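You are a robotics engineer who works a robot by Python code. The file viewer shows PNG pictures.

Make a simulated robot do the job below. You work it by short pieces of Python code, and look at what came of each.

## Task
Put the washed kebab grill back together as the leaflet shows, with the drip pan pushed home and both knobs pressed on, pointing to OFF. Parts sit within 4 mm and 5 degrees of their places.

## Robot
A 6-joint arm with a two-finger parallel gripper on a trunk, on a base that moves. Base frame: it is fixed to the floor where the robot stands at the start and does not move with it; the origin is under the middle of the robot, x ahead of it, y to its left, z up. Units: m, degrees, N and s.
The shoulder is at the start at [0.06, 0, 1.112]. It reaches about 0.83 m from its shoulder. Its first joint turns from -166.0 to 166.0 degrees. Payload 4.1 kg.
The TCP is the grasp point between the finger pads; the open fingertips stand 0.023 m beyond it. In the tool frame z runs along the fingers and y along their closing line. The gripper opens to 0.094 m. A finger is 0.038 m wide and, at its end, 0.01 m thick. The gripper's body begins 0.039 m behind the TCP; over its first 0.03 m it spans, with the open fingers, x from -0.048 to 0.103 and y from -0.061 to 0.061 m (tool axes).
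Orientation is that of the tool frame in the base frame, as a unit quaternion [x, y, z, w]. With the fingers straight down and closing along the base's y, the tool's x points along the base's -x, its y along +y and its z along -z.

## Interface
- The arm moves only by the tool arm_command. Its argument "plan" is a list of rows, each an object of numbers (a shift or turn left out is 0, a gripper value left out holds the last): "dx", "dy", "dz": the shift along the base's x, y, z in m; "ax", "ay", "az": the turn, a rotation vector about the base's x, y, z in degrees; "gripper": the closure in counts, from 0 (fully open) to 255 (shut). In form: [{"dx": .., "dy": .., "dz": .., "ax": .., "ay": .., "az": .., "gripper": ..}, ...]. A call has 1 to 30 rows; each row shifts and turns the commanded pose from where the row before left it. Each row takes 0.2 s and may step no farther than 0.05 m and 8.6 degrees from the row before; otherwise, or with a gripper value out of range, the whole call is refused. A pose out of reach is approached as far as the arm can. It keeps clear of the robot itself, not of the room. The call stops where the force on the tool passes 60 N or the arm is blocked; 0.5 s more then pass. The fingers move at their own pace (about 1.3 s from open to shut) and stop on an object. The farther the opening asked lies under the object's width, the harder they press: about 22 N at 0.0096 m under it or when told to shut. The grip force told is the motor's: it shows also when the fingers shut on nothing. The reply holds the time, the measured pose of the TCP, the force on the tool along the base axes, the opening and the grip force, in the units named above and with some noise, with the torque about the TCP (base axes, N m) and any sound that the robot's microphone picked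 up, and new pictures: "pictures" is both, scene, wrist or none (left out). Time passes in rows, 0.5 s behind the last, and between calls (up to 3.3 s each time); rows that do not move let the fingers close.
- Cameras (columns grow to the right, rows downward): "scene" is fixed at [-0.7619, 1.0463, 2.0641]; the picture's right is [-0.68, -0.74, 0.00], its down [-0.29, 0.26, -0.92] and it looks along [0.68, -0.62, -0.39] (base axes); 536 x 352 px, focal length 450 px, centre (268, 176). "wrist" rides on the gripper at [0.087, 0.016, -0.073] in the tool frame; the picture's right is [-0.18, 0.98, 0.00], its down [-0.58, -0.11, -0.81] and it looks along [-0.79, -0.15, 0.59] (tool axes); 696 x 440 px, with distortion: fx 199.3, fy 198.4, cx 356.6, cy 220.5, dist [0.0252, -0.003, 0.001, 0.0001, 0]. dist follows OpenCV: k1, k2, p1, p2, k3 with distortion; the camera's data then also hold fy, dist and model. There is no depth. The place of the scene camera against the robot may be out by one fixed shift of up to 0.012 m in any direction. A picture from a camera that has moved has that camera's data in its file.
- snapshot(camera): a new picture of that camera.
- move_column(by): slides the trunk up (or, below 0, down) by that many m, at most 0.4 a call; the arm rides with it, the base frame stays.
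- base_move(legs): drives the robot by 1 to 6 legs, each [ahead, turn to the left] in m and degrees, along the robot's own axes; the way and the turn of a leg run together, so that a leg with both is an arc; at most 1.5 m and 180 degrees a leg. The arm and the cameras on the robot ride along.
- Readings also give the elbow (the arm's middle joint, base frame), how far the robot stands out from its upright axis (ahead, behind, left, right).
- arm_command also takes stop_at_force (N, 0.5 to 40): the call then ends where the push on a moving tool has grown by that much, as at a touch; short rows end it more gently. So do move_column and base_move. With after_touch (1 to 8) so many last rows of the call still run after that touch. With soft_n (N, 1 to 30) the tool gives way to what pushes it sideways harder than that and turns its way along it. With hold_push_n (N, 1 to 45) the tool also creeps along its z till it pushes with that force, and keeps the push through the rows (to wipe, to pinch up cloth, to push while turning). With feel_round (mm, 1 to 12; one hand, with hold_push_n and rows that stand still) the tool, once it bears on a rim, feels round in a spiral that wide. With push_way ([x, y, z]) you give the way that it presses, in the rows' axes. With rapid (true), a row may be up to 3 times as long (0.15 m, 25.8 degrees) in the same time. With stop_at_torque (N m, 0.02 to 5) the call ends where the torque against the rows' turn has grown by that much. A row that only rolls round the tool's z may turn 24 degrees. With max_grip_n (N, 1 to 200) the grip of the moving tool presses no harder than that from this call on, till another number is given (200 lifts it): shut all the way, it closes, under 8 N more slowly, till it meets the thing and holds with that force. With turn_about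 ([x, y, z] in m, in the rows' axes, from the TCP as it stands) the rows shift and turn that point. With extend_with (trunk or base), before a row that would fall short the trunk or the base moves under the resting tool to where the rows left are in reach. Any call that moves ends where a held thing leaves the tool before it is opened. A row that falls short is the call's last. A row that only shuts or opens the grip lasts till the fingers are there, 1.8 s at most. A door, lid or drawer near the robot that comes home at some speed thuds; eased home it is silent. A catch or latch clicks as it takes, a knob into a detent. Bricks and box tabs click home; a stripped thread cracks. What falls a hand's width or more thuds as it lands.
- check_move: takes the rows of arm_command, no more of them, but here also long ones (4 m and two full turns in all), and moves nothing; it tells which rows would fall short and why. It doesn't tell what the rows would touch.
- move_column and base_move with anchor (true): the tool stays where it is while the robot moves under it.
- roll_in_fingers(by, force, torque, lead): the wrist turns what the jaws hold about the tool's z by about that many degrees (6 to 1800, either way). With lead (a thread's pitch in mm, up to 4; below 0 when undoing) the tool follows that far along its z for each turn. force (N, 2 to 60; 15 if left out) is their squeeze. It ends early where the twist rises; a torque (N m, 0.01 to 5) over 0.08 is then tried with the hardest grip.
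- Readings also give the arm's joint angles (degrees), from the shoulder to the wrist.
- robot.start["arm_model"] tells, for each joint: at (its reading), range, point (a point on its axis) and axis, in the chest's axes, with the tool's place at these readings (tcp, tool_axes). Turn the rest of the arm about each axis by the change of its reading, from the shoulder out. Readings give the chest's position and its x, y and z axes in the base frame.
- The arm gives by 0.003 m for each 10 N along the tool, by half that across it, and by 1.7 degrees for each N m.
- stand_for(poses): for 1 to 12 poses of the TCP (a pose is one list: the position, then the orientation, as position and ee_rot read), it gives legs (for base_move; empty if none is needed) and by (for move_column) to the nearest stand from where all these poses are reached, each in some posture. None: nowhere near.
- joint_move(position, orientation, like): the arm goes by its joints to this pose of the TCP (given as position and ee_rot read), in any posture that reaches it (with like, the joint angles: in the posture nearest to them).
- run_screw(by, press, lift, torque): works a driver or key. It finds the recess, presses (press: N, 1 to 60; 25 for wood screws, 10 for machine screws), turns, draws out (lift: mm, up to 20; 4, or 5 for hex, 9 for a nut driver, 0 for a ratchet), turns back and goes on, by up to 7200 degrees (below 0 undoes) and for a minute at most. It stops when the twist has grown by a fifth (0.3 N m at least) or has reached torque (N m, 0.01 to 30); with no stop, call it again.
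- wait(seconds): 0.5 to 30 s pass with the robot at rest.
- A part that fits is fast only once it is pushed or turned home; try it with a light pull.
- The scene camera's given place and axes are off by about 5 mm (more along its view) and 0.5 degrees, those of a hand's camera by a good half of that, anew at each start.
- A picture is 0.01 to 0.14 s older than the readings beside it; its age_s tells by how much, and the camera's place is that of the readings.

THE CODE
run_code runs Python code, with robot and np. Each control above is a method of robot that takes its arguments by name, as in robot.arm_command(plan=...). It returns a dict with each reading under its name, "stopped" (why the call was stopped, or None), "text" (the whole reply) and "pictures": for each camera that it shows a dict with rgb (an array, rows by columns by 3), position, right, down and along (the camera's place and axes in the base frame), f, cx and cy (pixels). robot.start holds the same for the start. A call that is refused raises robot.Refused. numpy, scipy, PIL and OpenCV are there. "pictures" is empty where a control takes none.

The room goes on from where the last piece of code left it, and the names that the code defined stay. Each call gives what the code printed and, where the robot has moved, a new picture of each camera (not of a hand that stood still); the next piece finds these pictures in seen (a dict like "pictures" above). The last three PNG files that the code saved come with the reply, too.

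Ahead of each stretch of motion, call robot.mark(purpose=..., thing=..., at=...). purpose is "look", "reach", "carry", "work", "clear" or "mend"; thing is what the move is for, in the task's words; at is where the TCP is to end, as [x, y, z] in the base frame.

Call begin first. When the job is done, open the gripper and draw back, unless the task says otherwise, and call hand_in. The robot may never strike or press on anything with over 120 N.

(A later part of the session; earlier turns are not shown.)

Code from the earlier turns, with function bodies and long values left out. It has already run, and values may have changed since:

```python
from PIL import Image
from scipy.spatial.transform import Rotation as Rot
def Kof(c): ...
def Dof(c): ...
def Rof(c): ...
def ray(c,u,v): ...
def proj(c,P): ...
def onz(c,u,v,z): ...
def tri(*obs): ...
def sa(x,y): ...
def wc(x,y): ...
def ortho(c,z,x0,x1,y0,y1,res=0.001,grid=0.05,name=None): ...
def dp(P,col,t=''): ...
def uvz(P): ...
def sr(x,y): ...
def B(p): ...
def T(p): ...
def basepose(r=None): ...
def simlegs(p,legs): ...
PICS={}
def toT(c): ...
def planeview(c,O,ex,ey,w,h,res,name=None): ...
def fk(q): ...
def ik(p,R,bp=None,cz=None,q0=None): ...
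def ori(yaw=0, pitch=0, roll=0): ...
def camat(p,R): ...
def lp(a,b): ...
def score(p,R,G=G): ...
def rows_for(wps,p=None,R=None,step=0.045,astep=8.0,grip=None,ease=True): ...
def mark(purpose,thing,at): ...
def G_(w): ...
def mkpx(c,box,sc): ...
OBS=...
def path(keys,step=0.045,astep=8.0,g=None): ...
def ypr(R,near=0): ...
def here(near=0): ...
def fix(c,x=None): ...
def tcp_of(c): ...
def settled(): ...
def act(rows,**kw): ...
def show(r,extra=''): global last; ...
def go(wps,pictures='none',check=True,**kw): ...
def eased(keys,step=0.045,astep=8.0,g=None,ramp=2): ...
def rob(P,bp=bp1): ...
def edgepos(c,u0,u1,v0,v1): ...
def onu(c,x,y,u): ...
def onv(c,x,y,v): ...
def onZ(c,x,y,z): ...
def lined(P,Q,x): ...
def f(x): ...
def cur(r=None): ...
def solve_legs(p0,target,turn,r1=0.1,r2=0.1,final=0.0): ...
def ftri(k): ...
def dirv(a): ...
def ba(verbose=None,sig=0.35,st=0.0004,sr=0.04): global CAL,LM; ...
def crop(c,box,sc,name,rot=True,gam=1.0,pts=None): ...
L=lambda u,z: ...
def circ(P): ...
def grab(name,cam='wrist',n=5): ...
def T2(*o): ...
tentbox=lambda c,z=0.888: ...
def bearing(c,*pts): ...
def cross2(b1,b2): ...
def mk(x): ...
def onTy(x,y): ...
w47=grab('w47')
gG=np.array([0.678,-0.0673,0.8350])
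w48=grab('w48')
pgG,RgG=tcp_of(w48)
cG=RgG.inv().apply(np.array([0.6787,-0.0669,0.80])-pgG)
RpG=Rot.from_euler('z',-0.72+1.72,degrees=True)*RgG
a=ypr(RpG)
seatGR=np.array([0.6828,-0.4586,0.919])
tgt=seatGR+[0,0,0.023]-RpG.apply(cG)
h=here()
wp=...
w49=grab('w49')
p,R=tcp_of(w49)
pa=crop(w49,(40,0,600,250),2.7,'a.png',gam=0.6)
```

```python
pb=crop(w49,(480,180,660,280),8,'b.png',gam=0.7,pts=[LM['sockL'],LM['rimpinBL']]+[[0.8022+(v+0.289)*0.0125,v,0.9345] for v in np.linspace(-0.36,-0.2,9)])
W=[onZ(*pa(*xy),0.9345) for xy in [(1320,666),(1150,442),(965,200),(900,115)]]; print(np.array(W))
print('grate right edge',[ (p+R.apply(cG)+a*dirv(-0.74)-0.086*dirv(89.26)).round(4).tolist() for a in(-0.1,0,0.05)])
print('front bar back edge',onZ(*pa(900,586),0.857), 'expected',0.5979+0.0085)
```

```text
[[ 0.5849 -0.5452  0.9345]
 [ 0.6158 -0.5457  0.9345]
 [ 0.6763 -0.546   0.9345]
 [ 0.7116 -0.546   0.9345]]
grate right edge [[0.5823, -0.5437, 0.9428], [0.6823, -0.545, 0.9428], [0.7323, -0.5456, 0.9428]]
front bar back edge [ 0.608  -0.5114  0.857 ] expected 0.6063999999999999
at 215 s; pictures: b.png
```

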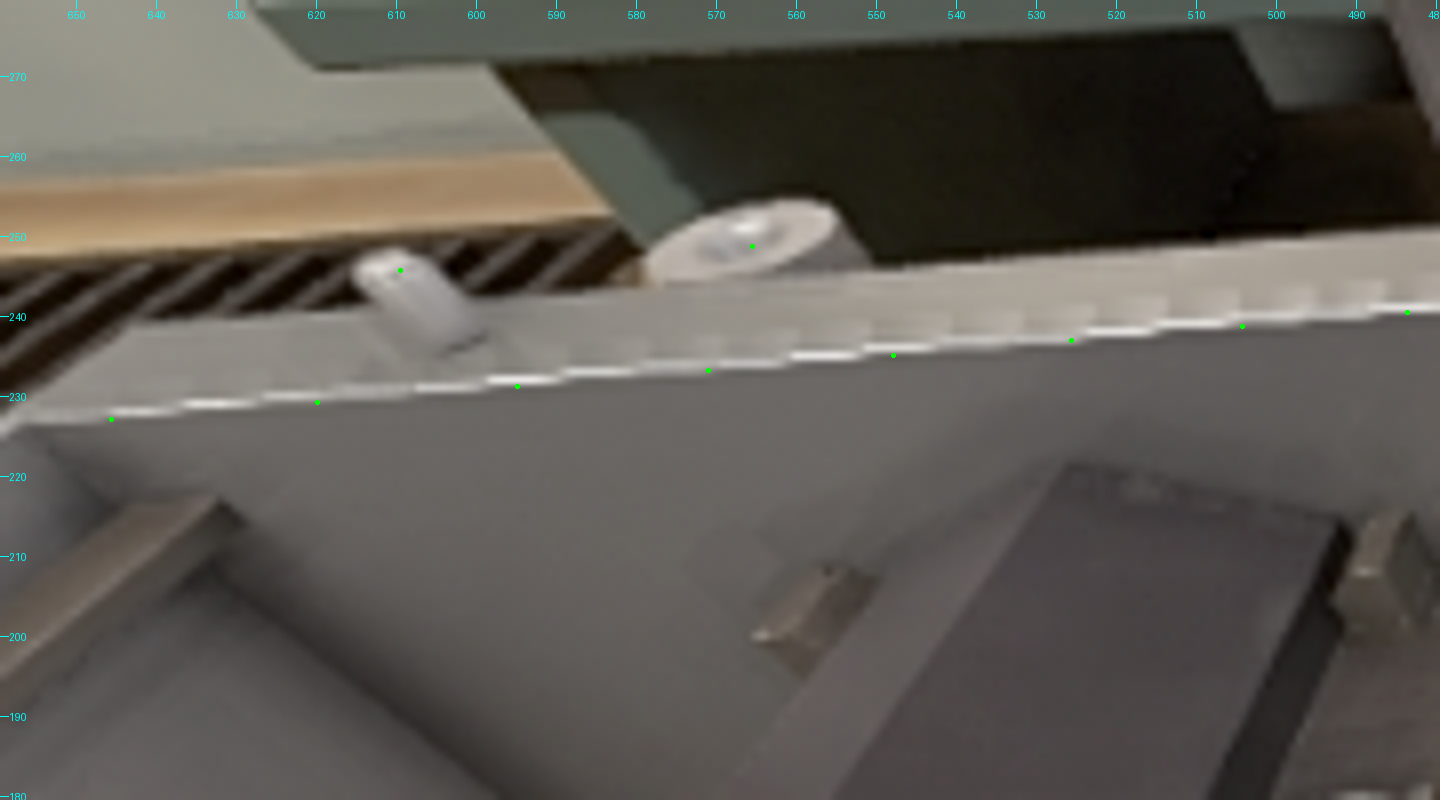

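```python
p,R=cur()
go([(p+[0.0002,0.0017,-0.003],RpG,dict(step=0.002)),(p+[0.0002,0.0017,-0.029],RpG)],step=0.003,stop_at_force=8)
p,R=cur(); print(p,ypr(R),'centre',p+R.apply(cG))
w50=grab('w50')
a=w49['rgb'].astype(float).mean(2); b=w50['rgb'].astype(float).mean(2)
c=dict(w50); c['rgb']=np.stack([a,b,b],2).clip(0,255).astype(np.uint8)
crop(c,(40,0,600,250),2.7,'b.png',gam=0.6);
```

```text
t 217.9 uvz [ 0.6833 -0.4571  0.9585] ypr [-0.82 -5.11 -0.13] F [-0.6  0.4 -7. ] M [ 0.1   0.05 -0.03] open 0.012 gf 22.3 q [45.8, 45.0, 0.0, 81.7, -4.4, 56.8, -43.1] cz 1.1123 stop stopped in row 10: the force on the tool changed by as much as was asked; the commanded po 
[ 0.6816 -0.4584  0.9566] [np.float64(-0.9424396190277569), np.float64(-5.085195106548413), np.float64(-0.11310969446989183)] centre [ 0.6822 -0.4584  0.9219]
at 218 s; pictures: scene, wrist, b.png
```

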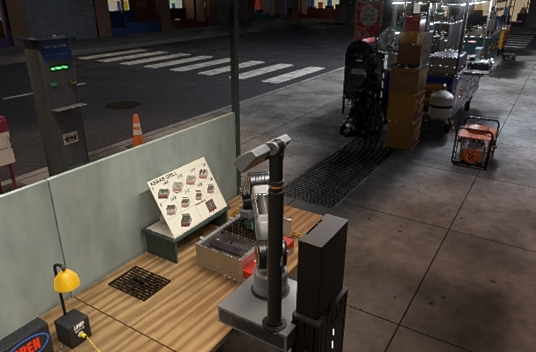

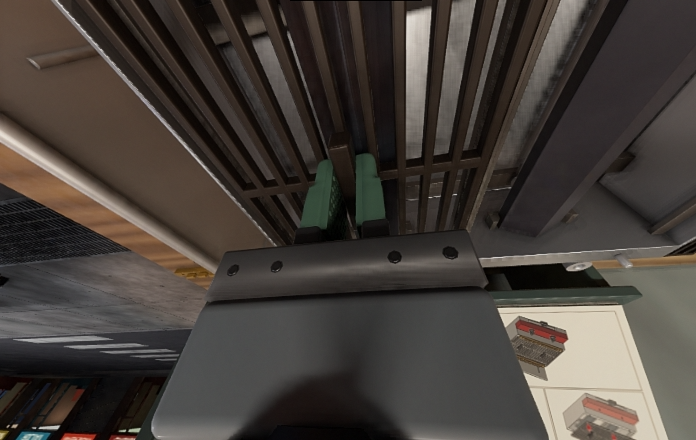

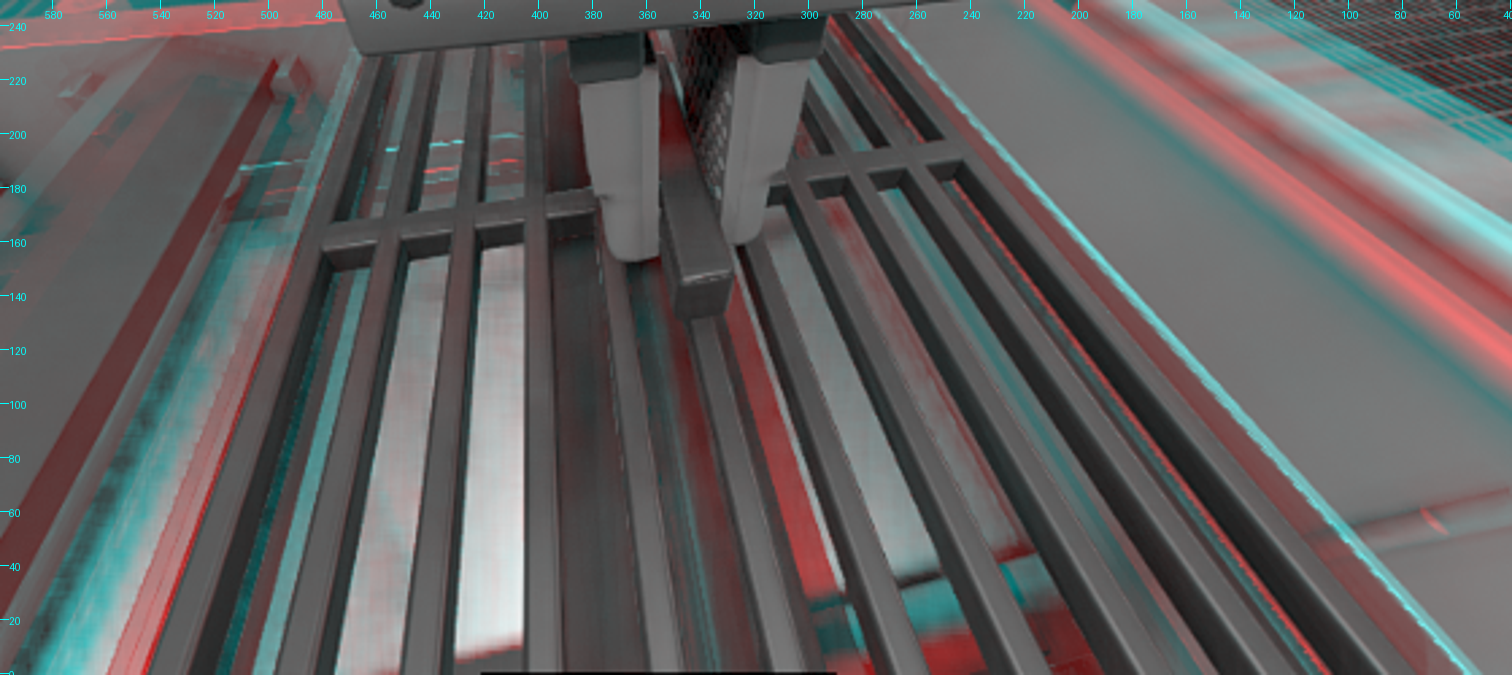

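```python
print(here(0))
```

```text
[np.float64(0.6816190190620965), np.float64(-0.45838071093555327), np.float64(0.9566098803128937), np.float64(-0.9424396190277569), np.float64(-5.085195106548413), np.float64(-0.11310969446989183)]
at 218 s; pictures: none, as the robot has not moved
```

```python
mark('carry','grate',[0.6816,-0.4584,0.9546])
r=act([dict(z=-0.001),dict(z=-0.001),dict(),dict(),dict()])
c=grab('w51')
crop(c,(0,0,696,440),1.6,'a.png')
```

```text
t 218.9 uvz [ 0.6833 -0.4571  0.9585] ypr [-0.82 -5.11 -0.13] F [-0.9  1.1 -4.8] M [ 0.15  0.09 -0.01] open 0.012 gf 21.6 q [45.8, 45.1, 0.0, 81.6, -4.4, 56.8, -43.1] cz 1.1124 stop None 
   >> mean force: [-0.41, 0.63, -5.82]
at 219 s; pictures: scene, wrist, a.png
```

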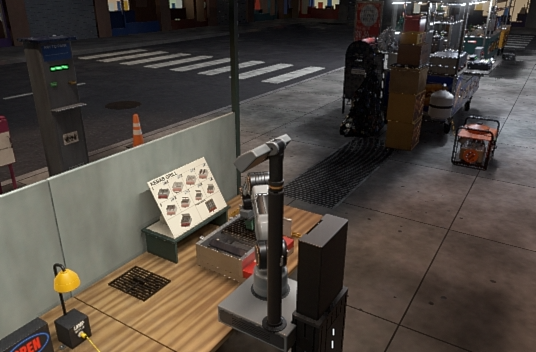

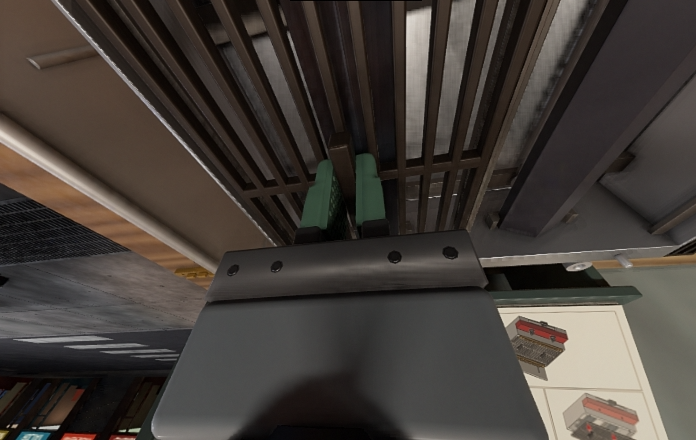

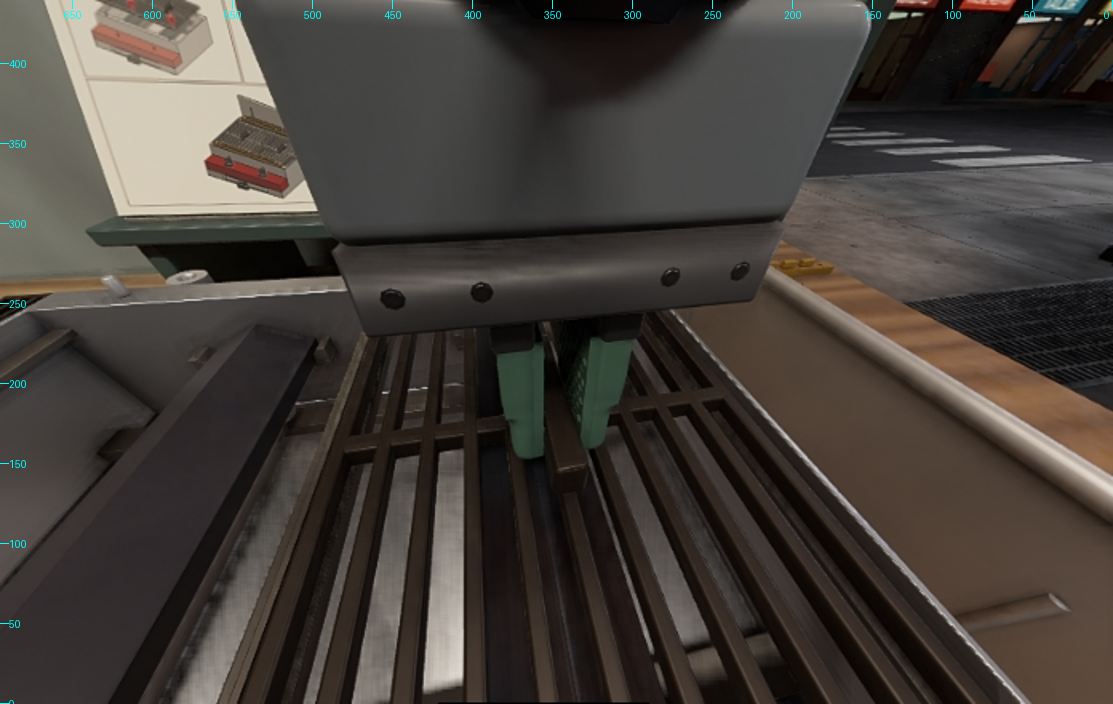

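```python
r=act([dict(z=-0.001),dict(z=-0.001),dict(),dict(),dict()])
print(here(0)); print(cG, ypr(RpG) if isinstance(RpG,Rot) else RpG)
p,R=cur(); print('grate bottom centre',p+R.apply(cG))
```

```text
t 220.0 uvz [ 0.6833 -0.4571  0.9585] ypr [-0.82 -5.11 -0.13] F [ 0.3  0.  -1.2] M [0.07 0.11 0.  ] open 0.012 gf 21.9 q [45.8, 45.2, 0.0, 81.5, -4.4, 56.9, -43.1] cz 1.1124 stop None 
   >> mean force: [-0.43, 0.18, 0.02]
[np.float64(0.6816223865807561), np.float64(-0.45839134222002265), np.float64(0.9566155944838468), np.float64(-0.945070060115544), np.float64(-5.082232987696917), np.float64(-0.11850093670146053)]
[-0.0037  0.      0.0346] [np.float64(-0.7360620277802996), np.float64(-5.183239734805969), np.float64(-0.008350368388938123)]
grate bottom centre [ 0.6822 -0.4584  0.9219]
at 220 s; pictures: scene, wrist
```

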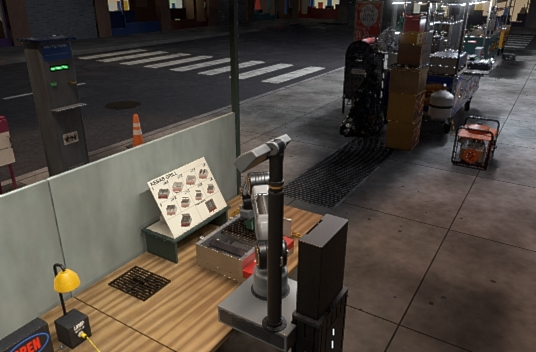

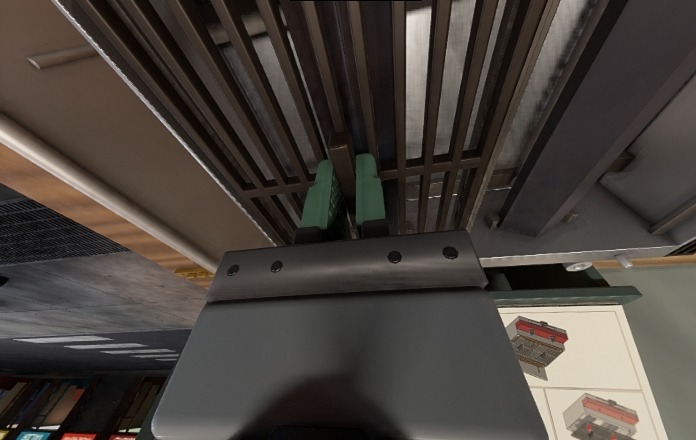

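```python
print(basepose())
for pit in [0,3,5,7,10]:
    print(pit,[ik([0.9615-0.0346*np.sin(np.radians(pit))*0,0.053,z],ori(0.3,pit,0)) for z in (0.836,0.90,1.01)])
```

```text
[ 0.2679 -0.0669 -0.6213]
0 [(array([-11.4,  90. ,   0. ,  17. ,   0. ,  73.1,  10.5]), 0.0), (array([-11.4,  77.7,   0. ,  29.7,   0. ,  72.6,  10.5]), 0.0), (array([-11.4,  70.4,   0. ,  25.1,   0. ,  84.5,  10.5]), 0.0)]
3 [(array([-11.6,  82.2,   0. ,  32.3,  -0.6,  62.6,  10.9]), 0.0), (array([-11.6,  73.3,   0. ,  38.4,  -0.6,  65.4,  10.9]), 0.0), (array([-11.6,  64.9,   0. ,  35.6,  -0.6,  76.6,  10.7]), 0.0)]
5 [(array([-11.7,  79.5,   0. ,  37.7,  -1.1,  57.9,  11.3]), 0.0), (array([-11.7,  71.1,   0. ,  42.8,  -1.1,  61.2,  11.2]), 0.0), (array([-11.7,  62.3,   0. ,  40.4,  -1. ,  72.3,  11. ]), 0.0)]
7 [(array([-11.8,  77.4,   0. ,  42.1,  -1.6,  53.7,  11.7]), 0.0), (array([-11.8,  69.2,   0. ,  46.6,  -1.6,  57.4,  11.6]), 0.0), (array([-11.8,  60.2,   0. ,  44.6,  -1.4,  68.4,  11.3]), 0.0)]
10 [(array([-11.9,  74.7,   0. ,  47.6,  -2.6,  47.9,  12.6]), 0.0), (array([-11.9,  66.8,   0. ,  51.6,  -2.4,  51.9,  12.3]), 0.0), (array([-11.9,  57.4,   0. ,  50. ,  -2.1,  62.8,  11.8]), 0.0)]
at 220 s; pictures: none, as the robot has not moved
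```

```python
mark('clear','grate',[0.69,-0.44,1.02])
r=act([dict(g=G_(0.034))])
r=go(eased([here(0),[0.6816,-0.4584,0.985,-0.9,-5,0],[0.69,-0.44,1.02,-0.8,-4,0]],step=0.04))
c1=grab('w52')
mark('reach','second grate',[0.9615,0.053,0.88])
r=go(eased([here(0),[0.77,-0.22,1.03,0,0,0],[0.89,0.0,0.97,0.3,3,0],[0.9615,0.053,0.88,0.3,4,0]]))
c2=grab('w53')
crop(c1,(0,0,696,440),1.6,'a.png');crop(c2,(0,0,696,440),1.6,'b.png')
```

```text
t 221.7 uvz [ 0.6831 -0.4568  0.959 ] ypr [-0.81 -4.98 -0.03] F [ 0.1 -0.8  0.4] M [-0.   -0.04  0.02] open 0.034 gf 0.1 q [45.8, 45.0, 0.0, 81.6, -4.4, 56.8, -43.1] cz 1.1124 stop None 
   >> mean force: [-0.2, -0.01, -1.93]
t 222.9 uvz [ 0.6905 -0.441   1.0175] ypr [-0.95 -3.84 -0.19] F [-0.   0.2 -0.5] M [ 0.04 -0.    0.02] open 0.034 gf 0.1 q [44.2, 37.9, 0.0, 83.0, -3.2, 61.8, -42.4] cz 1.1124 stop None 
t 226.7 uvz [0.9632 0.0539 0.8809] ypr [0.56 4.07 0.1 ] F [ 0.2  0.6 -0.8] M [-0.01 -0.01 -0.01] open 0.034 gf 0.0 q [-11.6, 75.3, 0.0, 37.8, -0.7, 62.9, 10.8] cz 1.1124 stop None
at 227 s; pictures: scene, wrist, a.png, b.png
```

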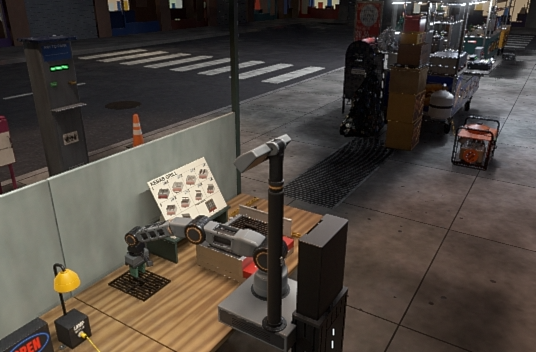

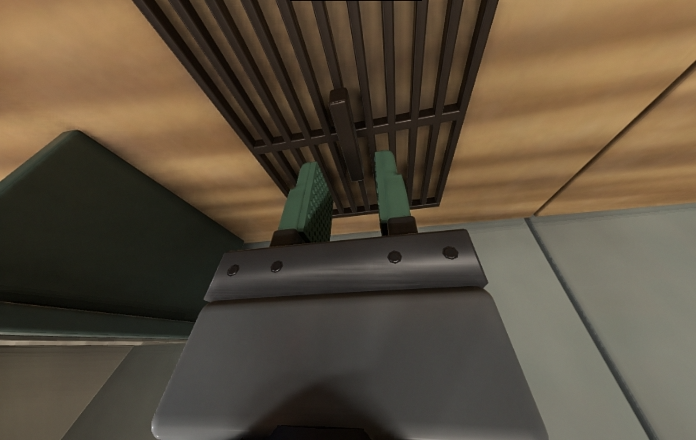

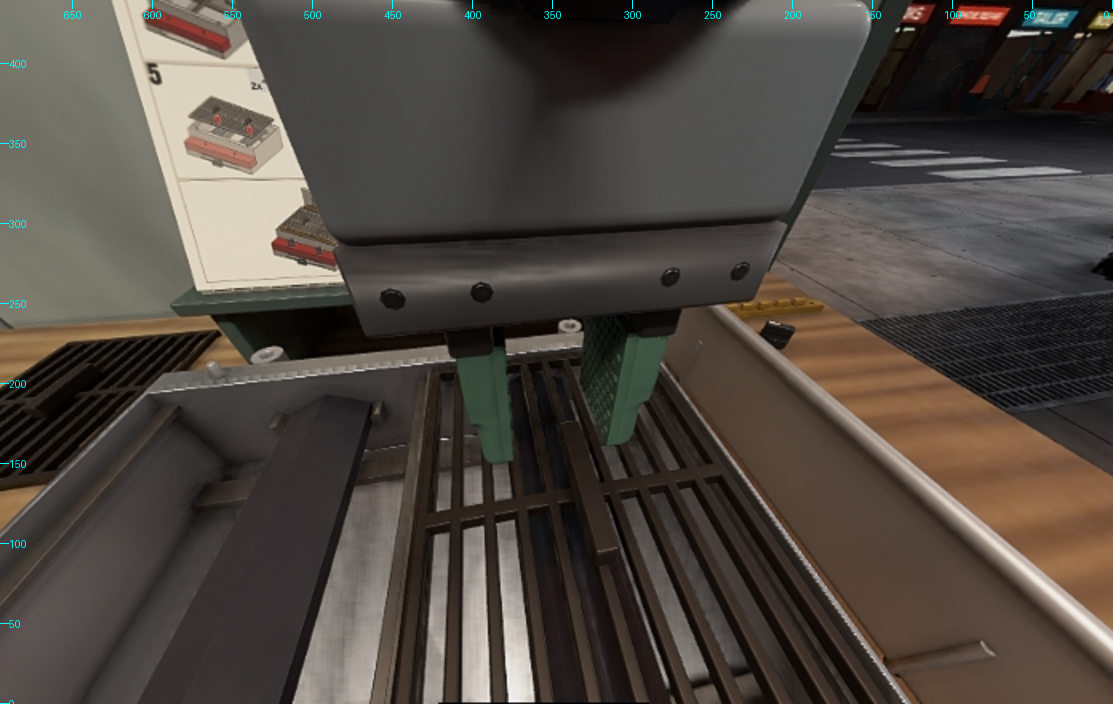

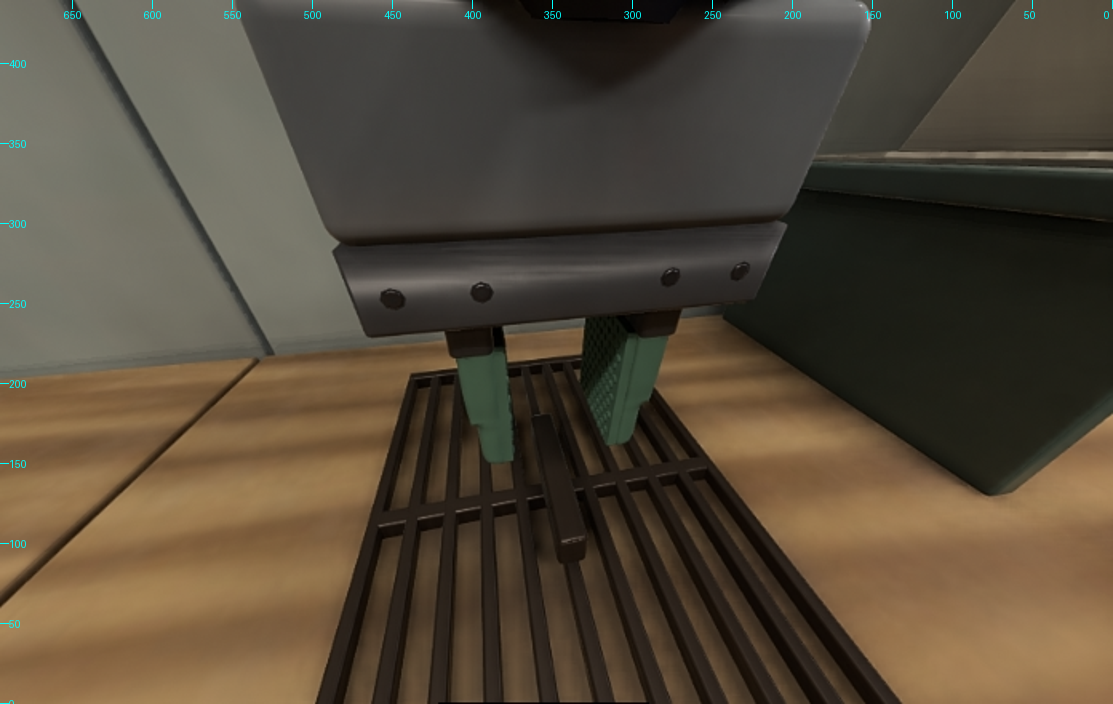

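```python
c=PICS['w53']
def bright(im,g=0.6): 
    a=np.asarray(im).astype(float)/255; return Image.fromarray((255*a**g).astype(np.uint8))
bright(ortho(fix(c),0.809,0.83,1.10,-0.06,0.17,0.0003,0.02)).save('a.png')
bright(ortho(fix(c),0.826,0.90,1.02,0.0,0.11,0.00015,0.01),0.5).save('b.png')
print(here(0))
```

```text
[np.float64(0.96282564802283), np.float64(0.053778889028257046), np.float64(0.879302132464248), np.float64(0.5303594224067241), np.float64(3.9347176110280873), np.float64(0.1411204198659655)]
at 227 s; pictures: a.png, b.png
```

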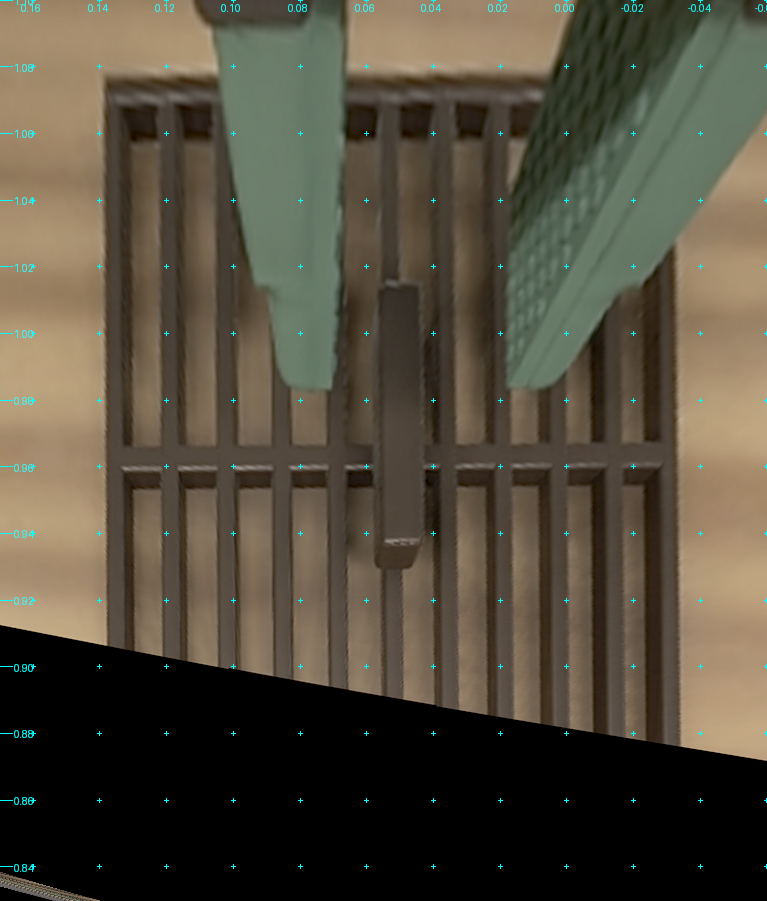

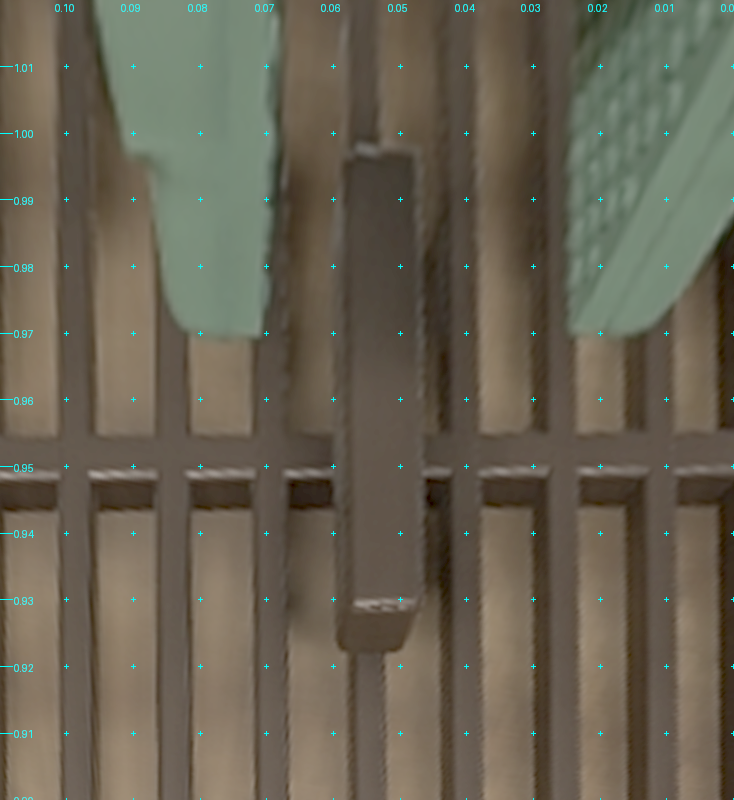

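```python
mark('reach','second grate',[0.962,0.0525,0.8355])
r=go([([0.962,0.0525,0.85],ori(0.3,4,0),dict(step=0.016)),([0.962,0.0525,0.8355],None,dict(step=0.008))])
print(here(0))
r=act([dict(g=255)])
c=grab('w54'); print(here(0))
bright(ortho(fix(c),0.809,0.83,1.10,-0.06,0.17,0.0003,0.02)).save('a.png')
```

```text
t 227.9 uvz [0.9612 0.0525 0.8374] ypr [0.56 4.07 0.1 ] F [-0.1 -0.9 -0.1] M [0.01 0.01 0.04] open 0.034 gf 0.0 q [-11.5, 80.9, 0.0, 34.7, -0.8, 60.4, 10.7] cz 1.1124 stop None 
[np.float64(0.9602996707093043), np.float64(0.05293318370823917), np.float64(0.835554489967384), np.float64(0.4454639704114135), np.float64(3.8506541358266366), np.float64(0.1866216994560512)]
t 228.8 uvz [0.9613 0.0528 0.8371] ypr [0.45 4.07 0.11] F [ 0.5  0.3 -0.2] M [0.03 0.02 0.01] open 0.0118 gf 21.5 q [-11.5, 80.9, 0.0, 34.7, -0.8, 60.4, 10.8] cz 1.1124 stop None 
   >> mean force: [0.09, -0.1, -0.19]
[np.float64(0.9603047840828337), np.float64(0.0533009463636943), np.float64(0.8352525031412867), np.float64(0.4211027165256117), np.float64(3.8486853342242946), np.float64(0.1825328201749107)]
at 229 s; pictures: scene, wrist, a.png
```

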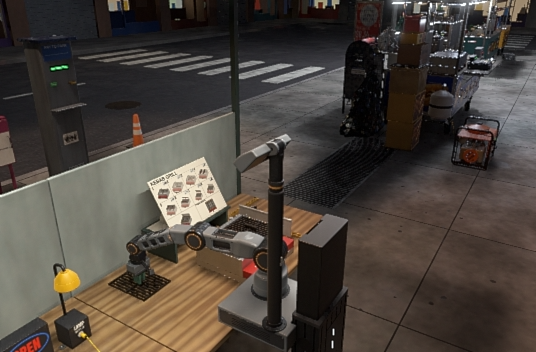

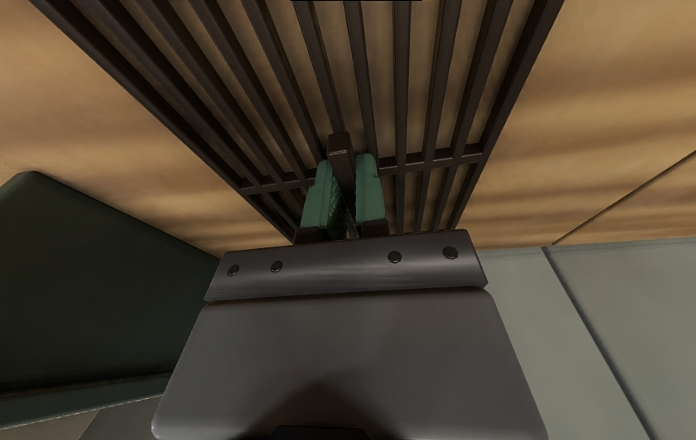

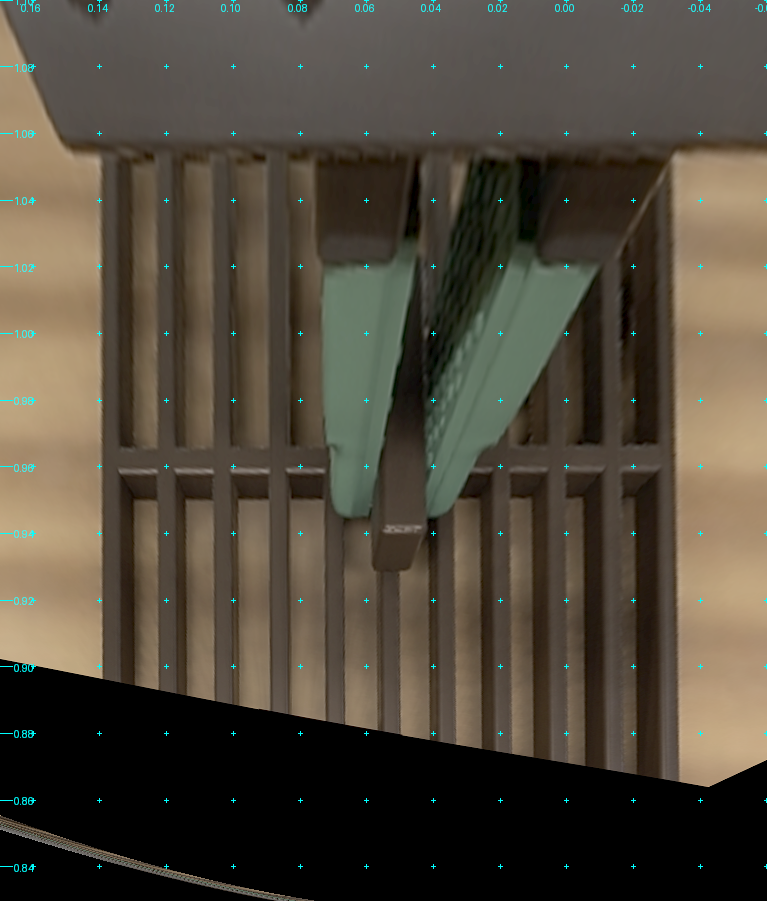

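```python
p,R=tcp_of(PICS['w54'])
cG2=R.inv().apply(np.array([0.9627,0.0529,0.800])-p); RpG2=Rot.from_euler('z',-0.35,degrees=True)*R
seatGL=np.array([0.6847,-0.2803])
Rt=Rot.from_euler('z',-0.7,degrees=True)*RpG2
pt=np.r_[seatGL,0.947]-Rt.apply(cG2); print(cG2,pt,ypr(Rt))
mark('carry','second grate',pt-[0,0,0.025])
h=here(0); y=ypr(Rt)
r=go([(np.array(h[:3])+[0,0,0.006],None,dict(step=0.006)),(np.array(h[:3])+[-0.002,0,0.03],None,dict(step=0.012))])
c=grab('w55')
if abs(r['opening']-0.012)<0.002 and r['contact_force'][2]<-8:
    r=go(eased([here(0),[0.93,0.05,0.93]+y,[0.85,0.035,1.0]+y,[0.75,-0.08,1.02]+y,[0.69,-0.24,1.02]+y,[pt[0],pt[1],1.005]+y,list(pt)+y],step=0.036,ramp=3))
    c=grab('w56'); print(here(0))
    crop(c,(0,0,696,440),1.6,'a.png')
```

```text
[-0.     -0.0005  0.0353] [ 0.6823 -0.2799  0.9823] [np.float64(-0.6288972834743893), np.float64(3.8486853342243204), np.float64(0.18253282017489852)]
t 230.2 uvz [0.961  0.051  0.8651] ypr [0.45 3.96 0.12] F [  0.3   0.2 -11.1] M [0.04 0.01 0.  ] open 0.0118 gf 21.7 q [-11.5, 75.7, 0.0, 39.5, -0.7, 60.9, 10.7] cz 1.1123 stop None 
t 234.6 uvz [ 0.6819 -0.2806  0.9832] ypr [-0.94  3.94  0.06] F [  0.1  -0.  -11.3] M [-0.03  0.05  0.03] open 0.0118 gf 22.2 q [31.3, 22.4, 0.0, 115.9, 3.4, 38.4, -33.6] cz 1.1124 stop None 
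[np.float64(0.6815251203654693), np.float64(-0.2818433488525928), np.float64(0.981726457617863), np.float64(-0.9910256799794271), np.float64(3.8443271559624685), np.float64(0.24961479803136083)]
at 235 s; pictures: scene, wrist, a.png
```

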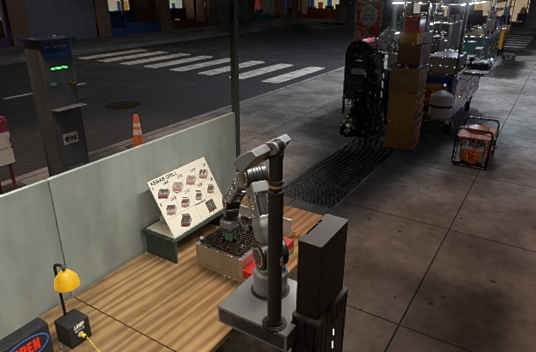

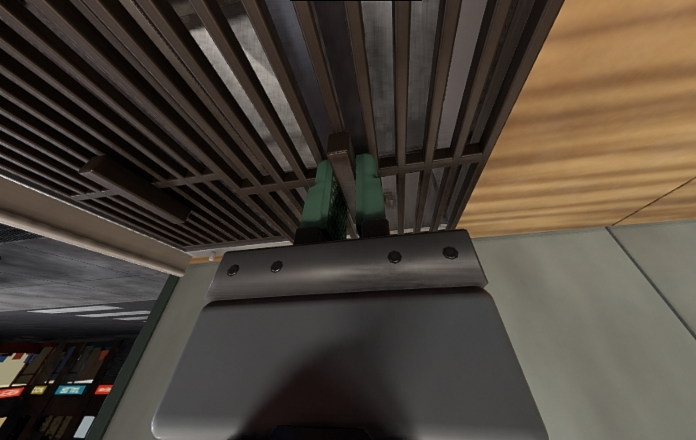

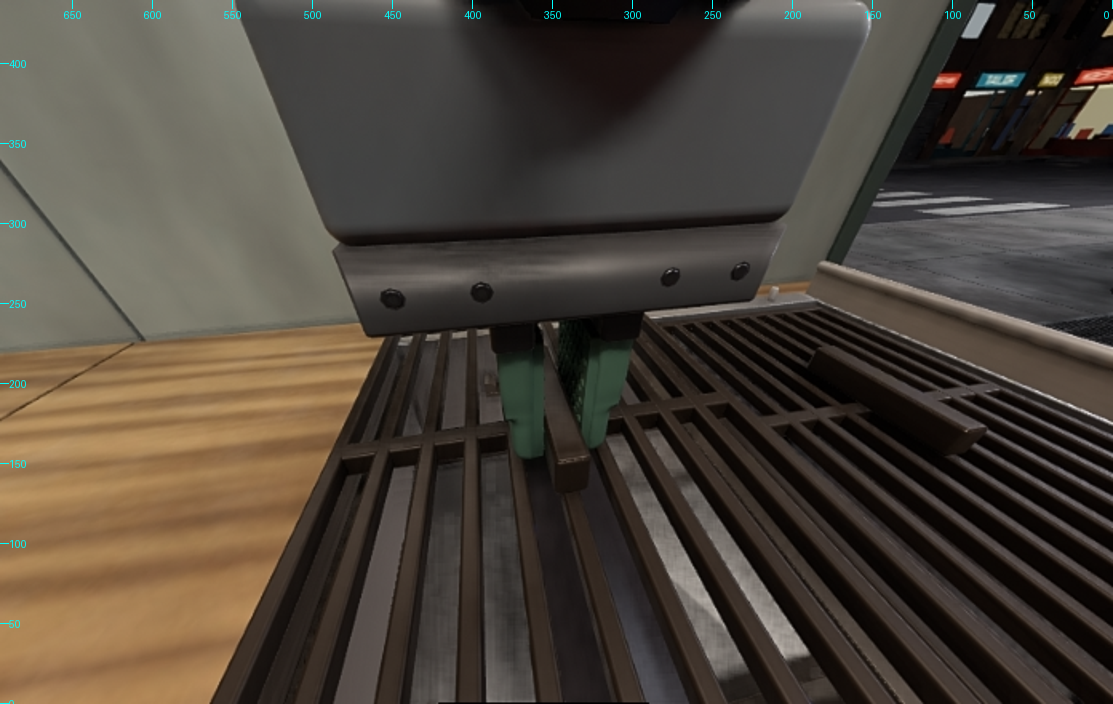

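```python
c=PICS['w56']; p,R=tcp_of(c); cb=p+R.apply(cG2); print(cb)
bright(ortho(fix(c),cb[2]+0.009,0.56,0.84,-0.42,-0.17,0.0003,0.02)).save('a.png')
bright(ortho(fix(c),0.9309,0.56,0.84,-0.58,-0.33,0.0003,0.02)).save('b.png')
bright(ortho(fix(PICS['w52']),0.9309,0.56,0.84,-0.58,-0.17,0.0004,0.02)).save('c.png')
```

```text
[ 0.6839 -0.2823  0.9465]
at 235 s; pictures: a.png, b.png, c.png
```

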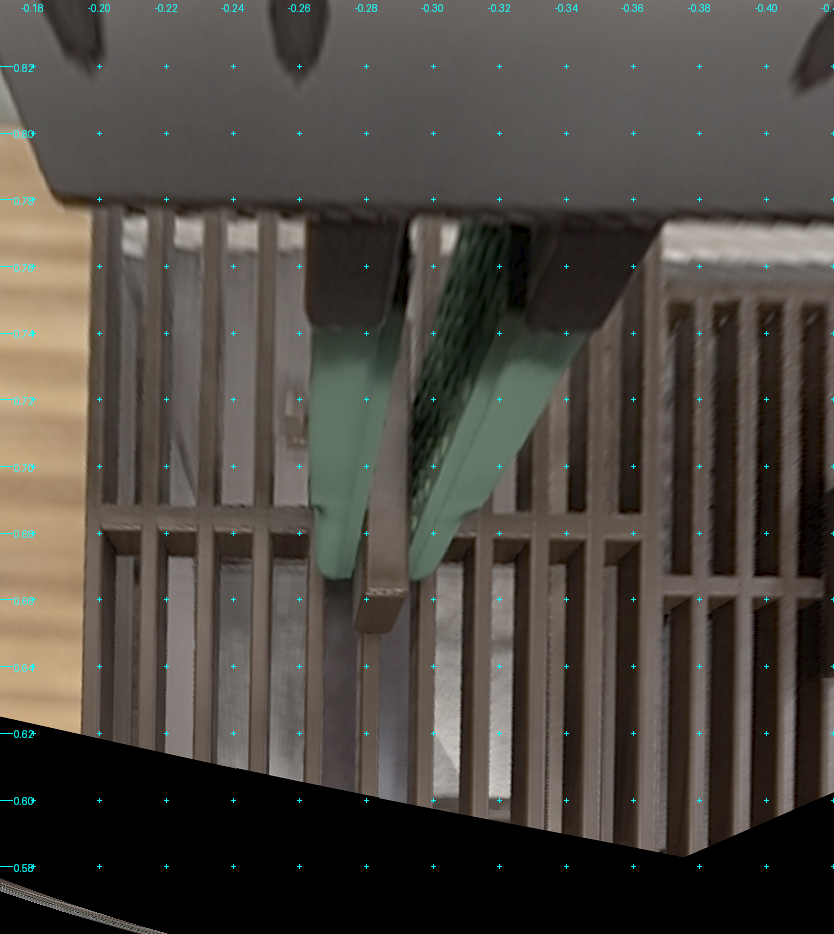

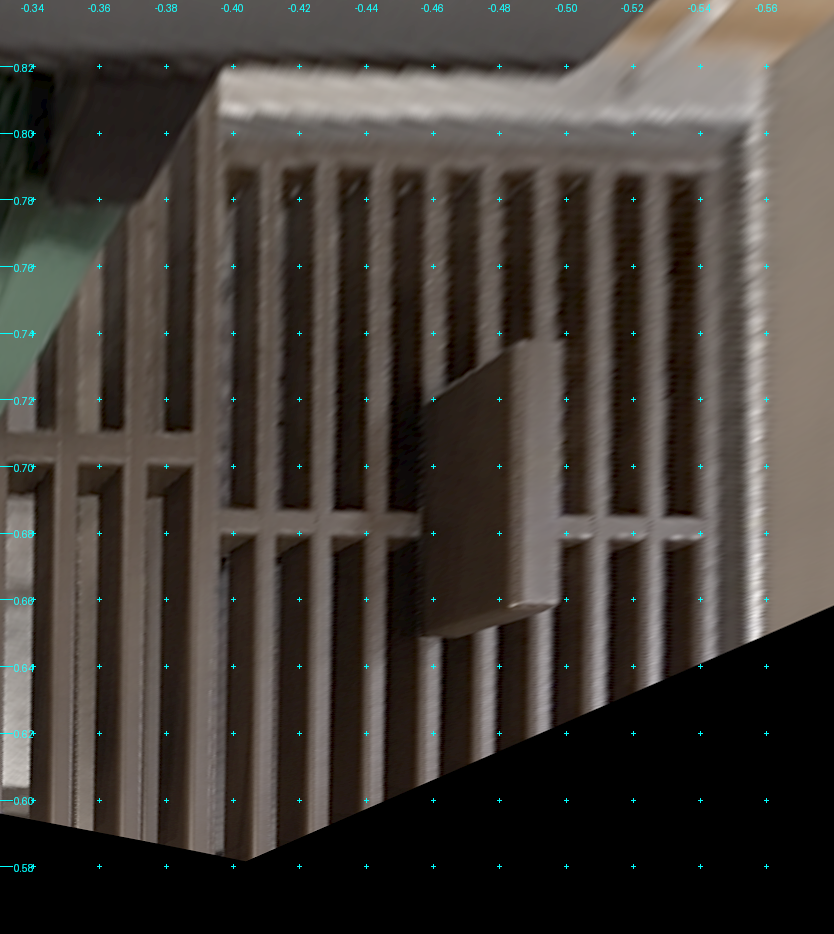

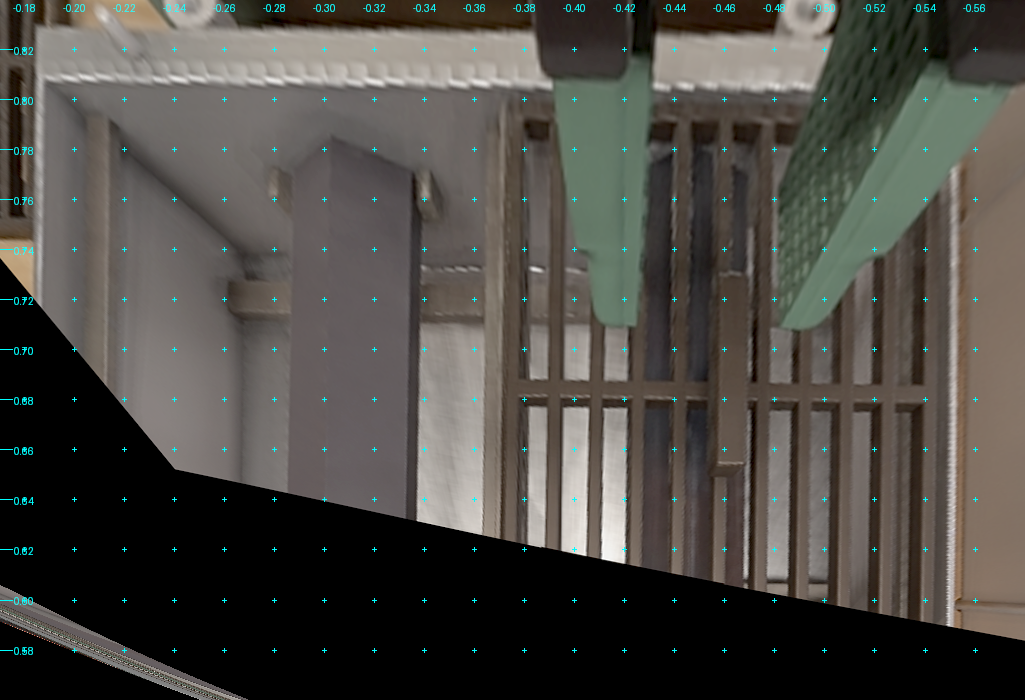

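```python
mark('carry','second grate',[0.6824,-0.281,0.957])
r=act([dict(u=0.0008,v=0.0007,z=-0.004,rot=[0,0,0.3])]+[dict(z=-0.003)]*8,stop_at_force=8)
c=grab('w57'); p,R=tcp_of(c); print(here(0),p+R.apply(cG2))
crop(c,(0,0,696,440),1.6,'a.png')
```

```text
t 236.7 uvz [ 0.6853 -0.28    0.958 ] ypr [-0.47  3.92 -0.07] F [ 2.   0.1 -4. ] M [-0.03 -0.06 -0.01] open 0.0118 gf 21.6 q [31.1, 25.7, 0.0, 116.2, 3.7, 34.7, -34.3] cz 1.1125 stop None 
[np.float64(0.6831884448571799), np.float64(-0.27931856290006757), np.float64(0.9574056018340167), np.float64(-0.4428168167570798), np.float64(4.056596359506062), np.float64(0.11322311810111274)] [ 0.6857 -0.2798  0.9222]
at 237 s; pictures: scene, wrist, a.png
```

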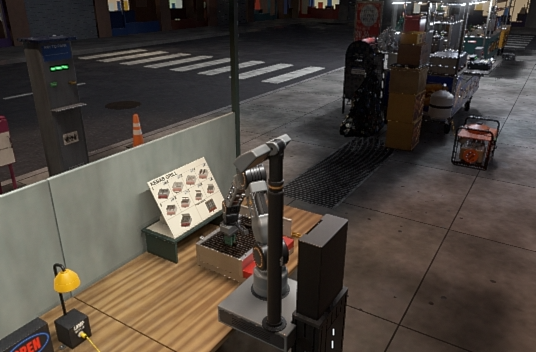

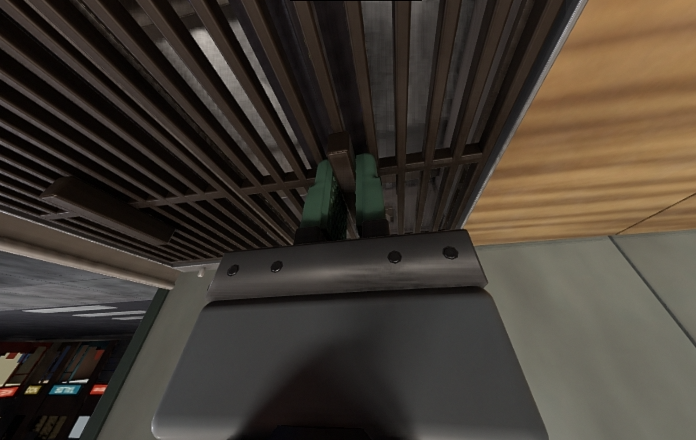

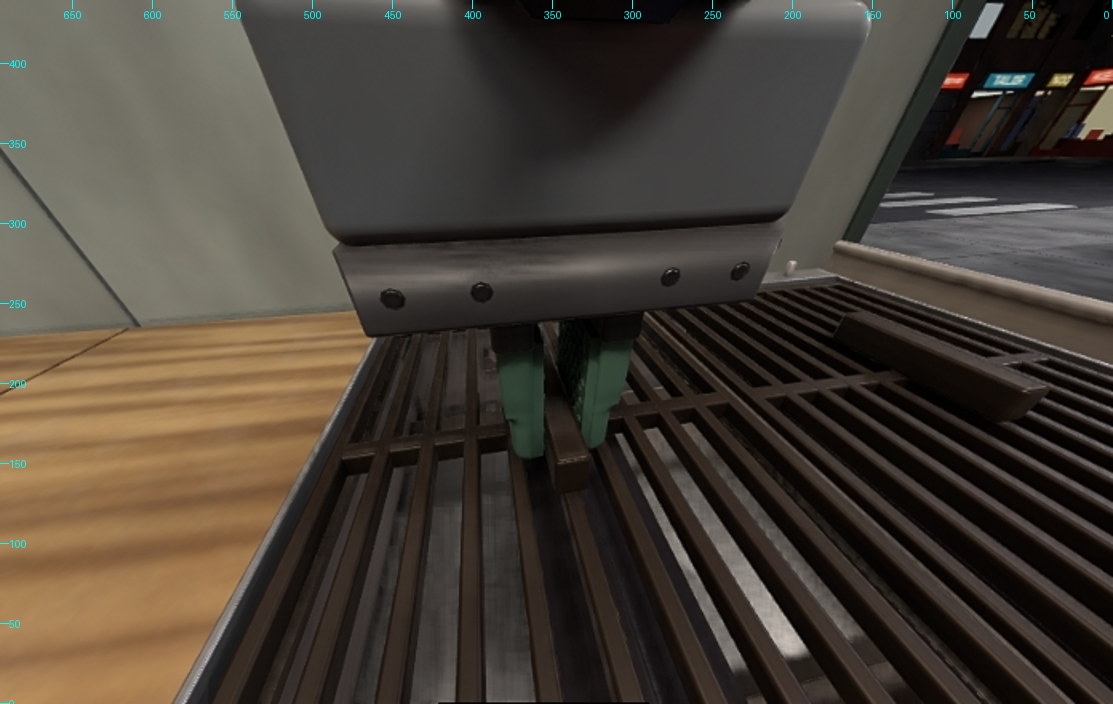

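```python
r=act([dict(z=-0.0017),dict(),dict(g=G_(0.034))])
mark('clear','second grate',[0.59,-0.29,1.04])
h=here(0)
r=go(eased([h,[h[0]-0.002,h[1],0.99,-0.5,2,0],[0.65,-0.284,1.03,-0.5,-3,0],[0.59,-0.29,1.04,-0.5,-8,0]],step=0.04))
c=grab('w58')
crop(c,(0,0,696,440),1.6,'a.png')
bright(ortho(fix(c),0.9345,0.50,0.86,-0.58,-0.15,0.0004,0.02),0.7).save('b.png')
```

```text
t 238.0 uvz [ 0.683  -0.2806  0.9572] ypr [-0.47  3.92 -0.07] F [-1.2 -3.2  9.8] M [0.02 0.23 0.03] open 0.0332 gf 0.2 q [31.2, 25.9, 0.0, 116.1, 3.6, 34.7, -34.4] cz 1.111 stop None 
   >> mean force: [1.37, -1.25, 7.43]
t 239.7 uvz [ 0.591  -0.2898  1.0361] ypr [-0.68 -7.64 -0.01] F [ 0.8  0.6 -0.6] M [-0.    0.03  0.  ] open 0.0339 gf 0.1 q [37.1, 9.9, 0.0, 122.4, -5.7, 54.0, -33.4] cz 1.1118 stop None
at 240 s; pictures: scene, wrist, a.png, b.png
```

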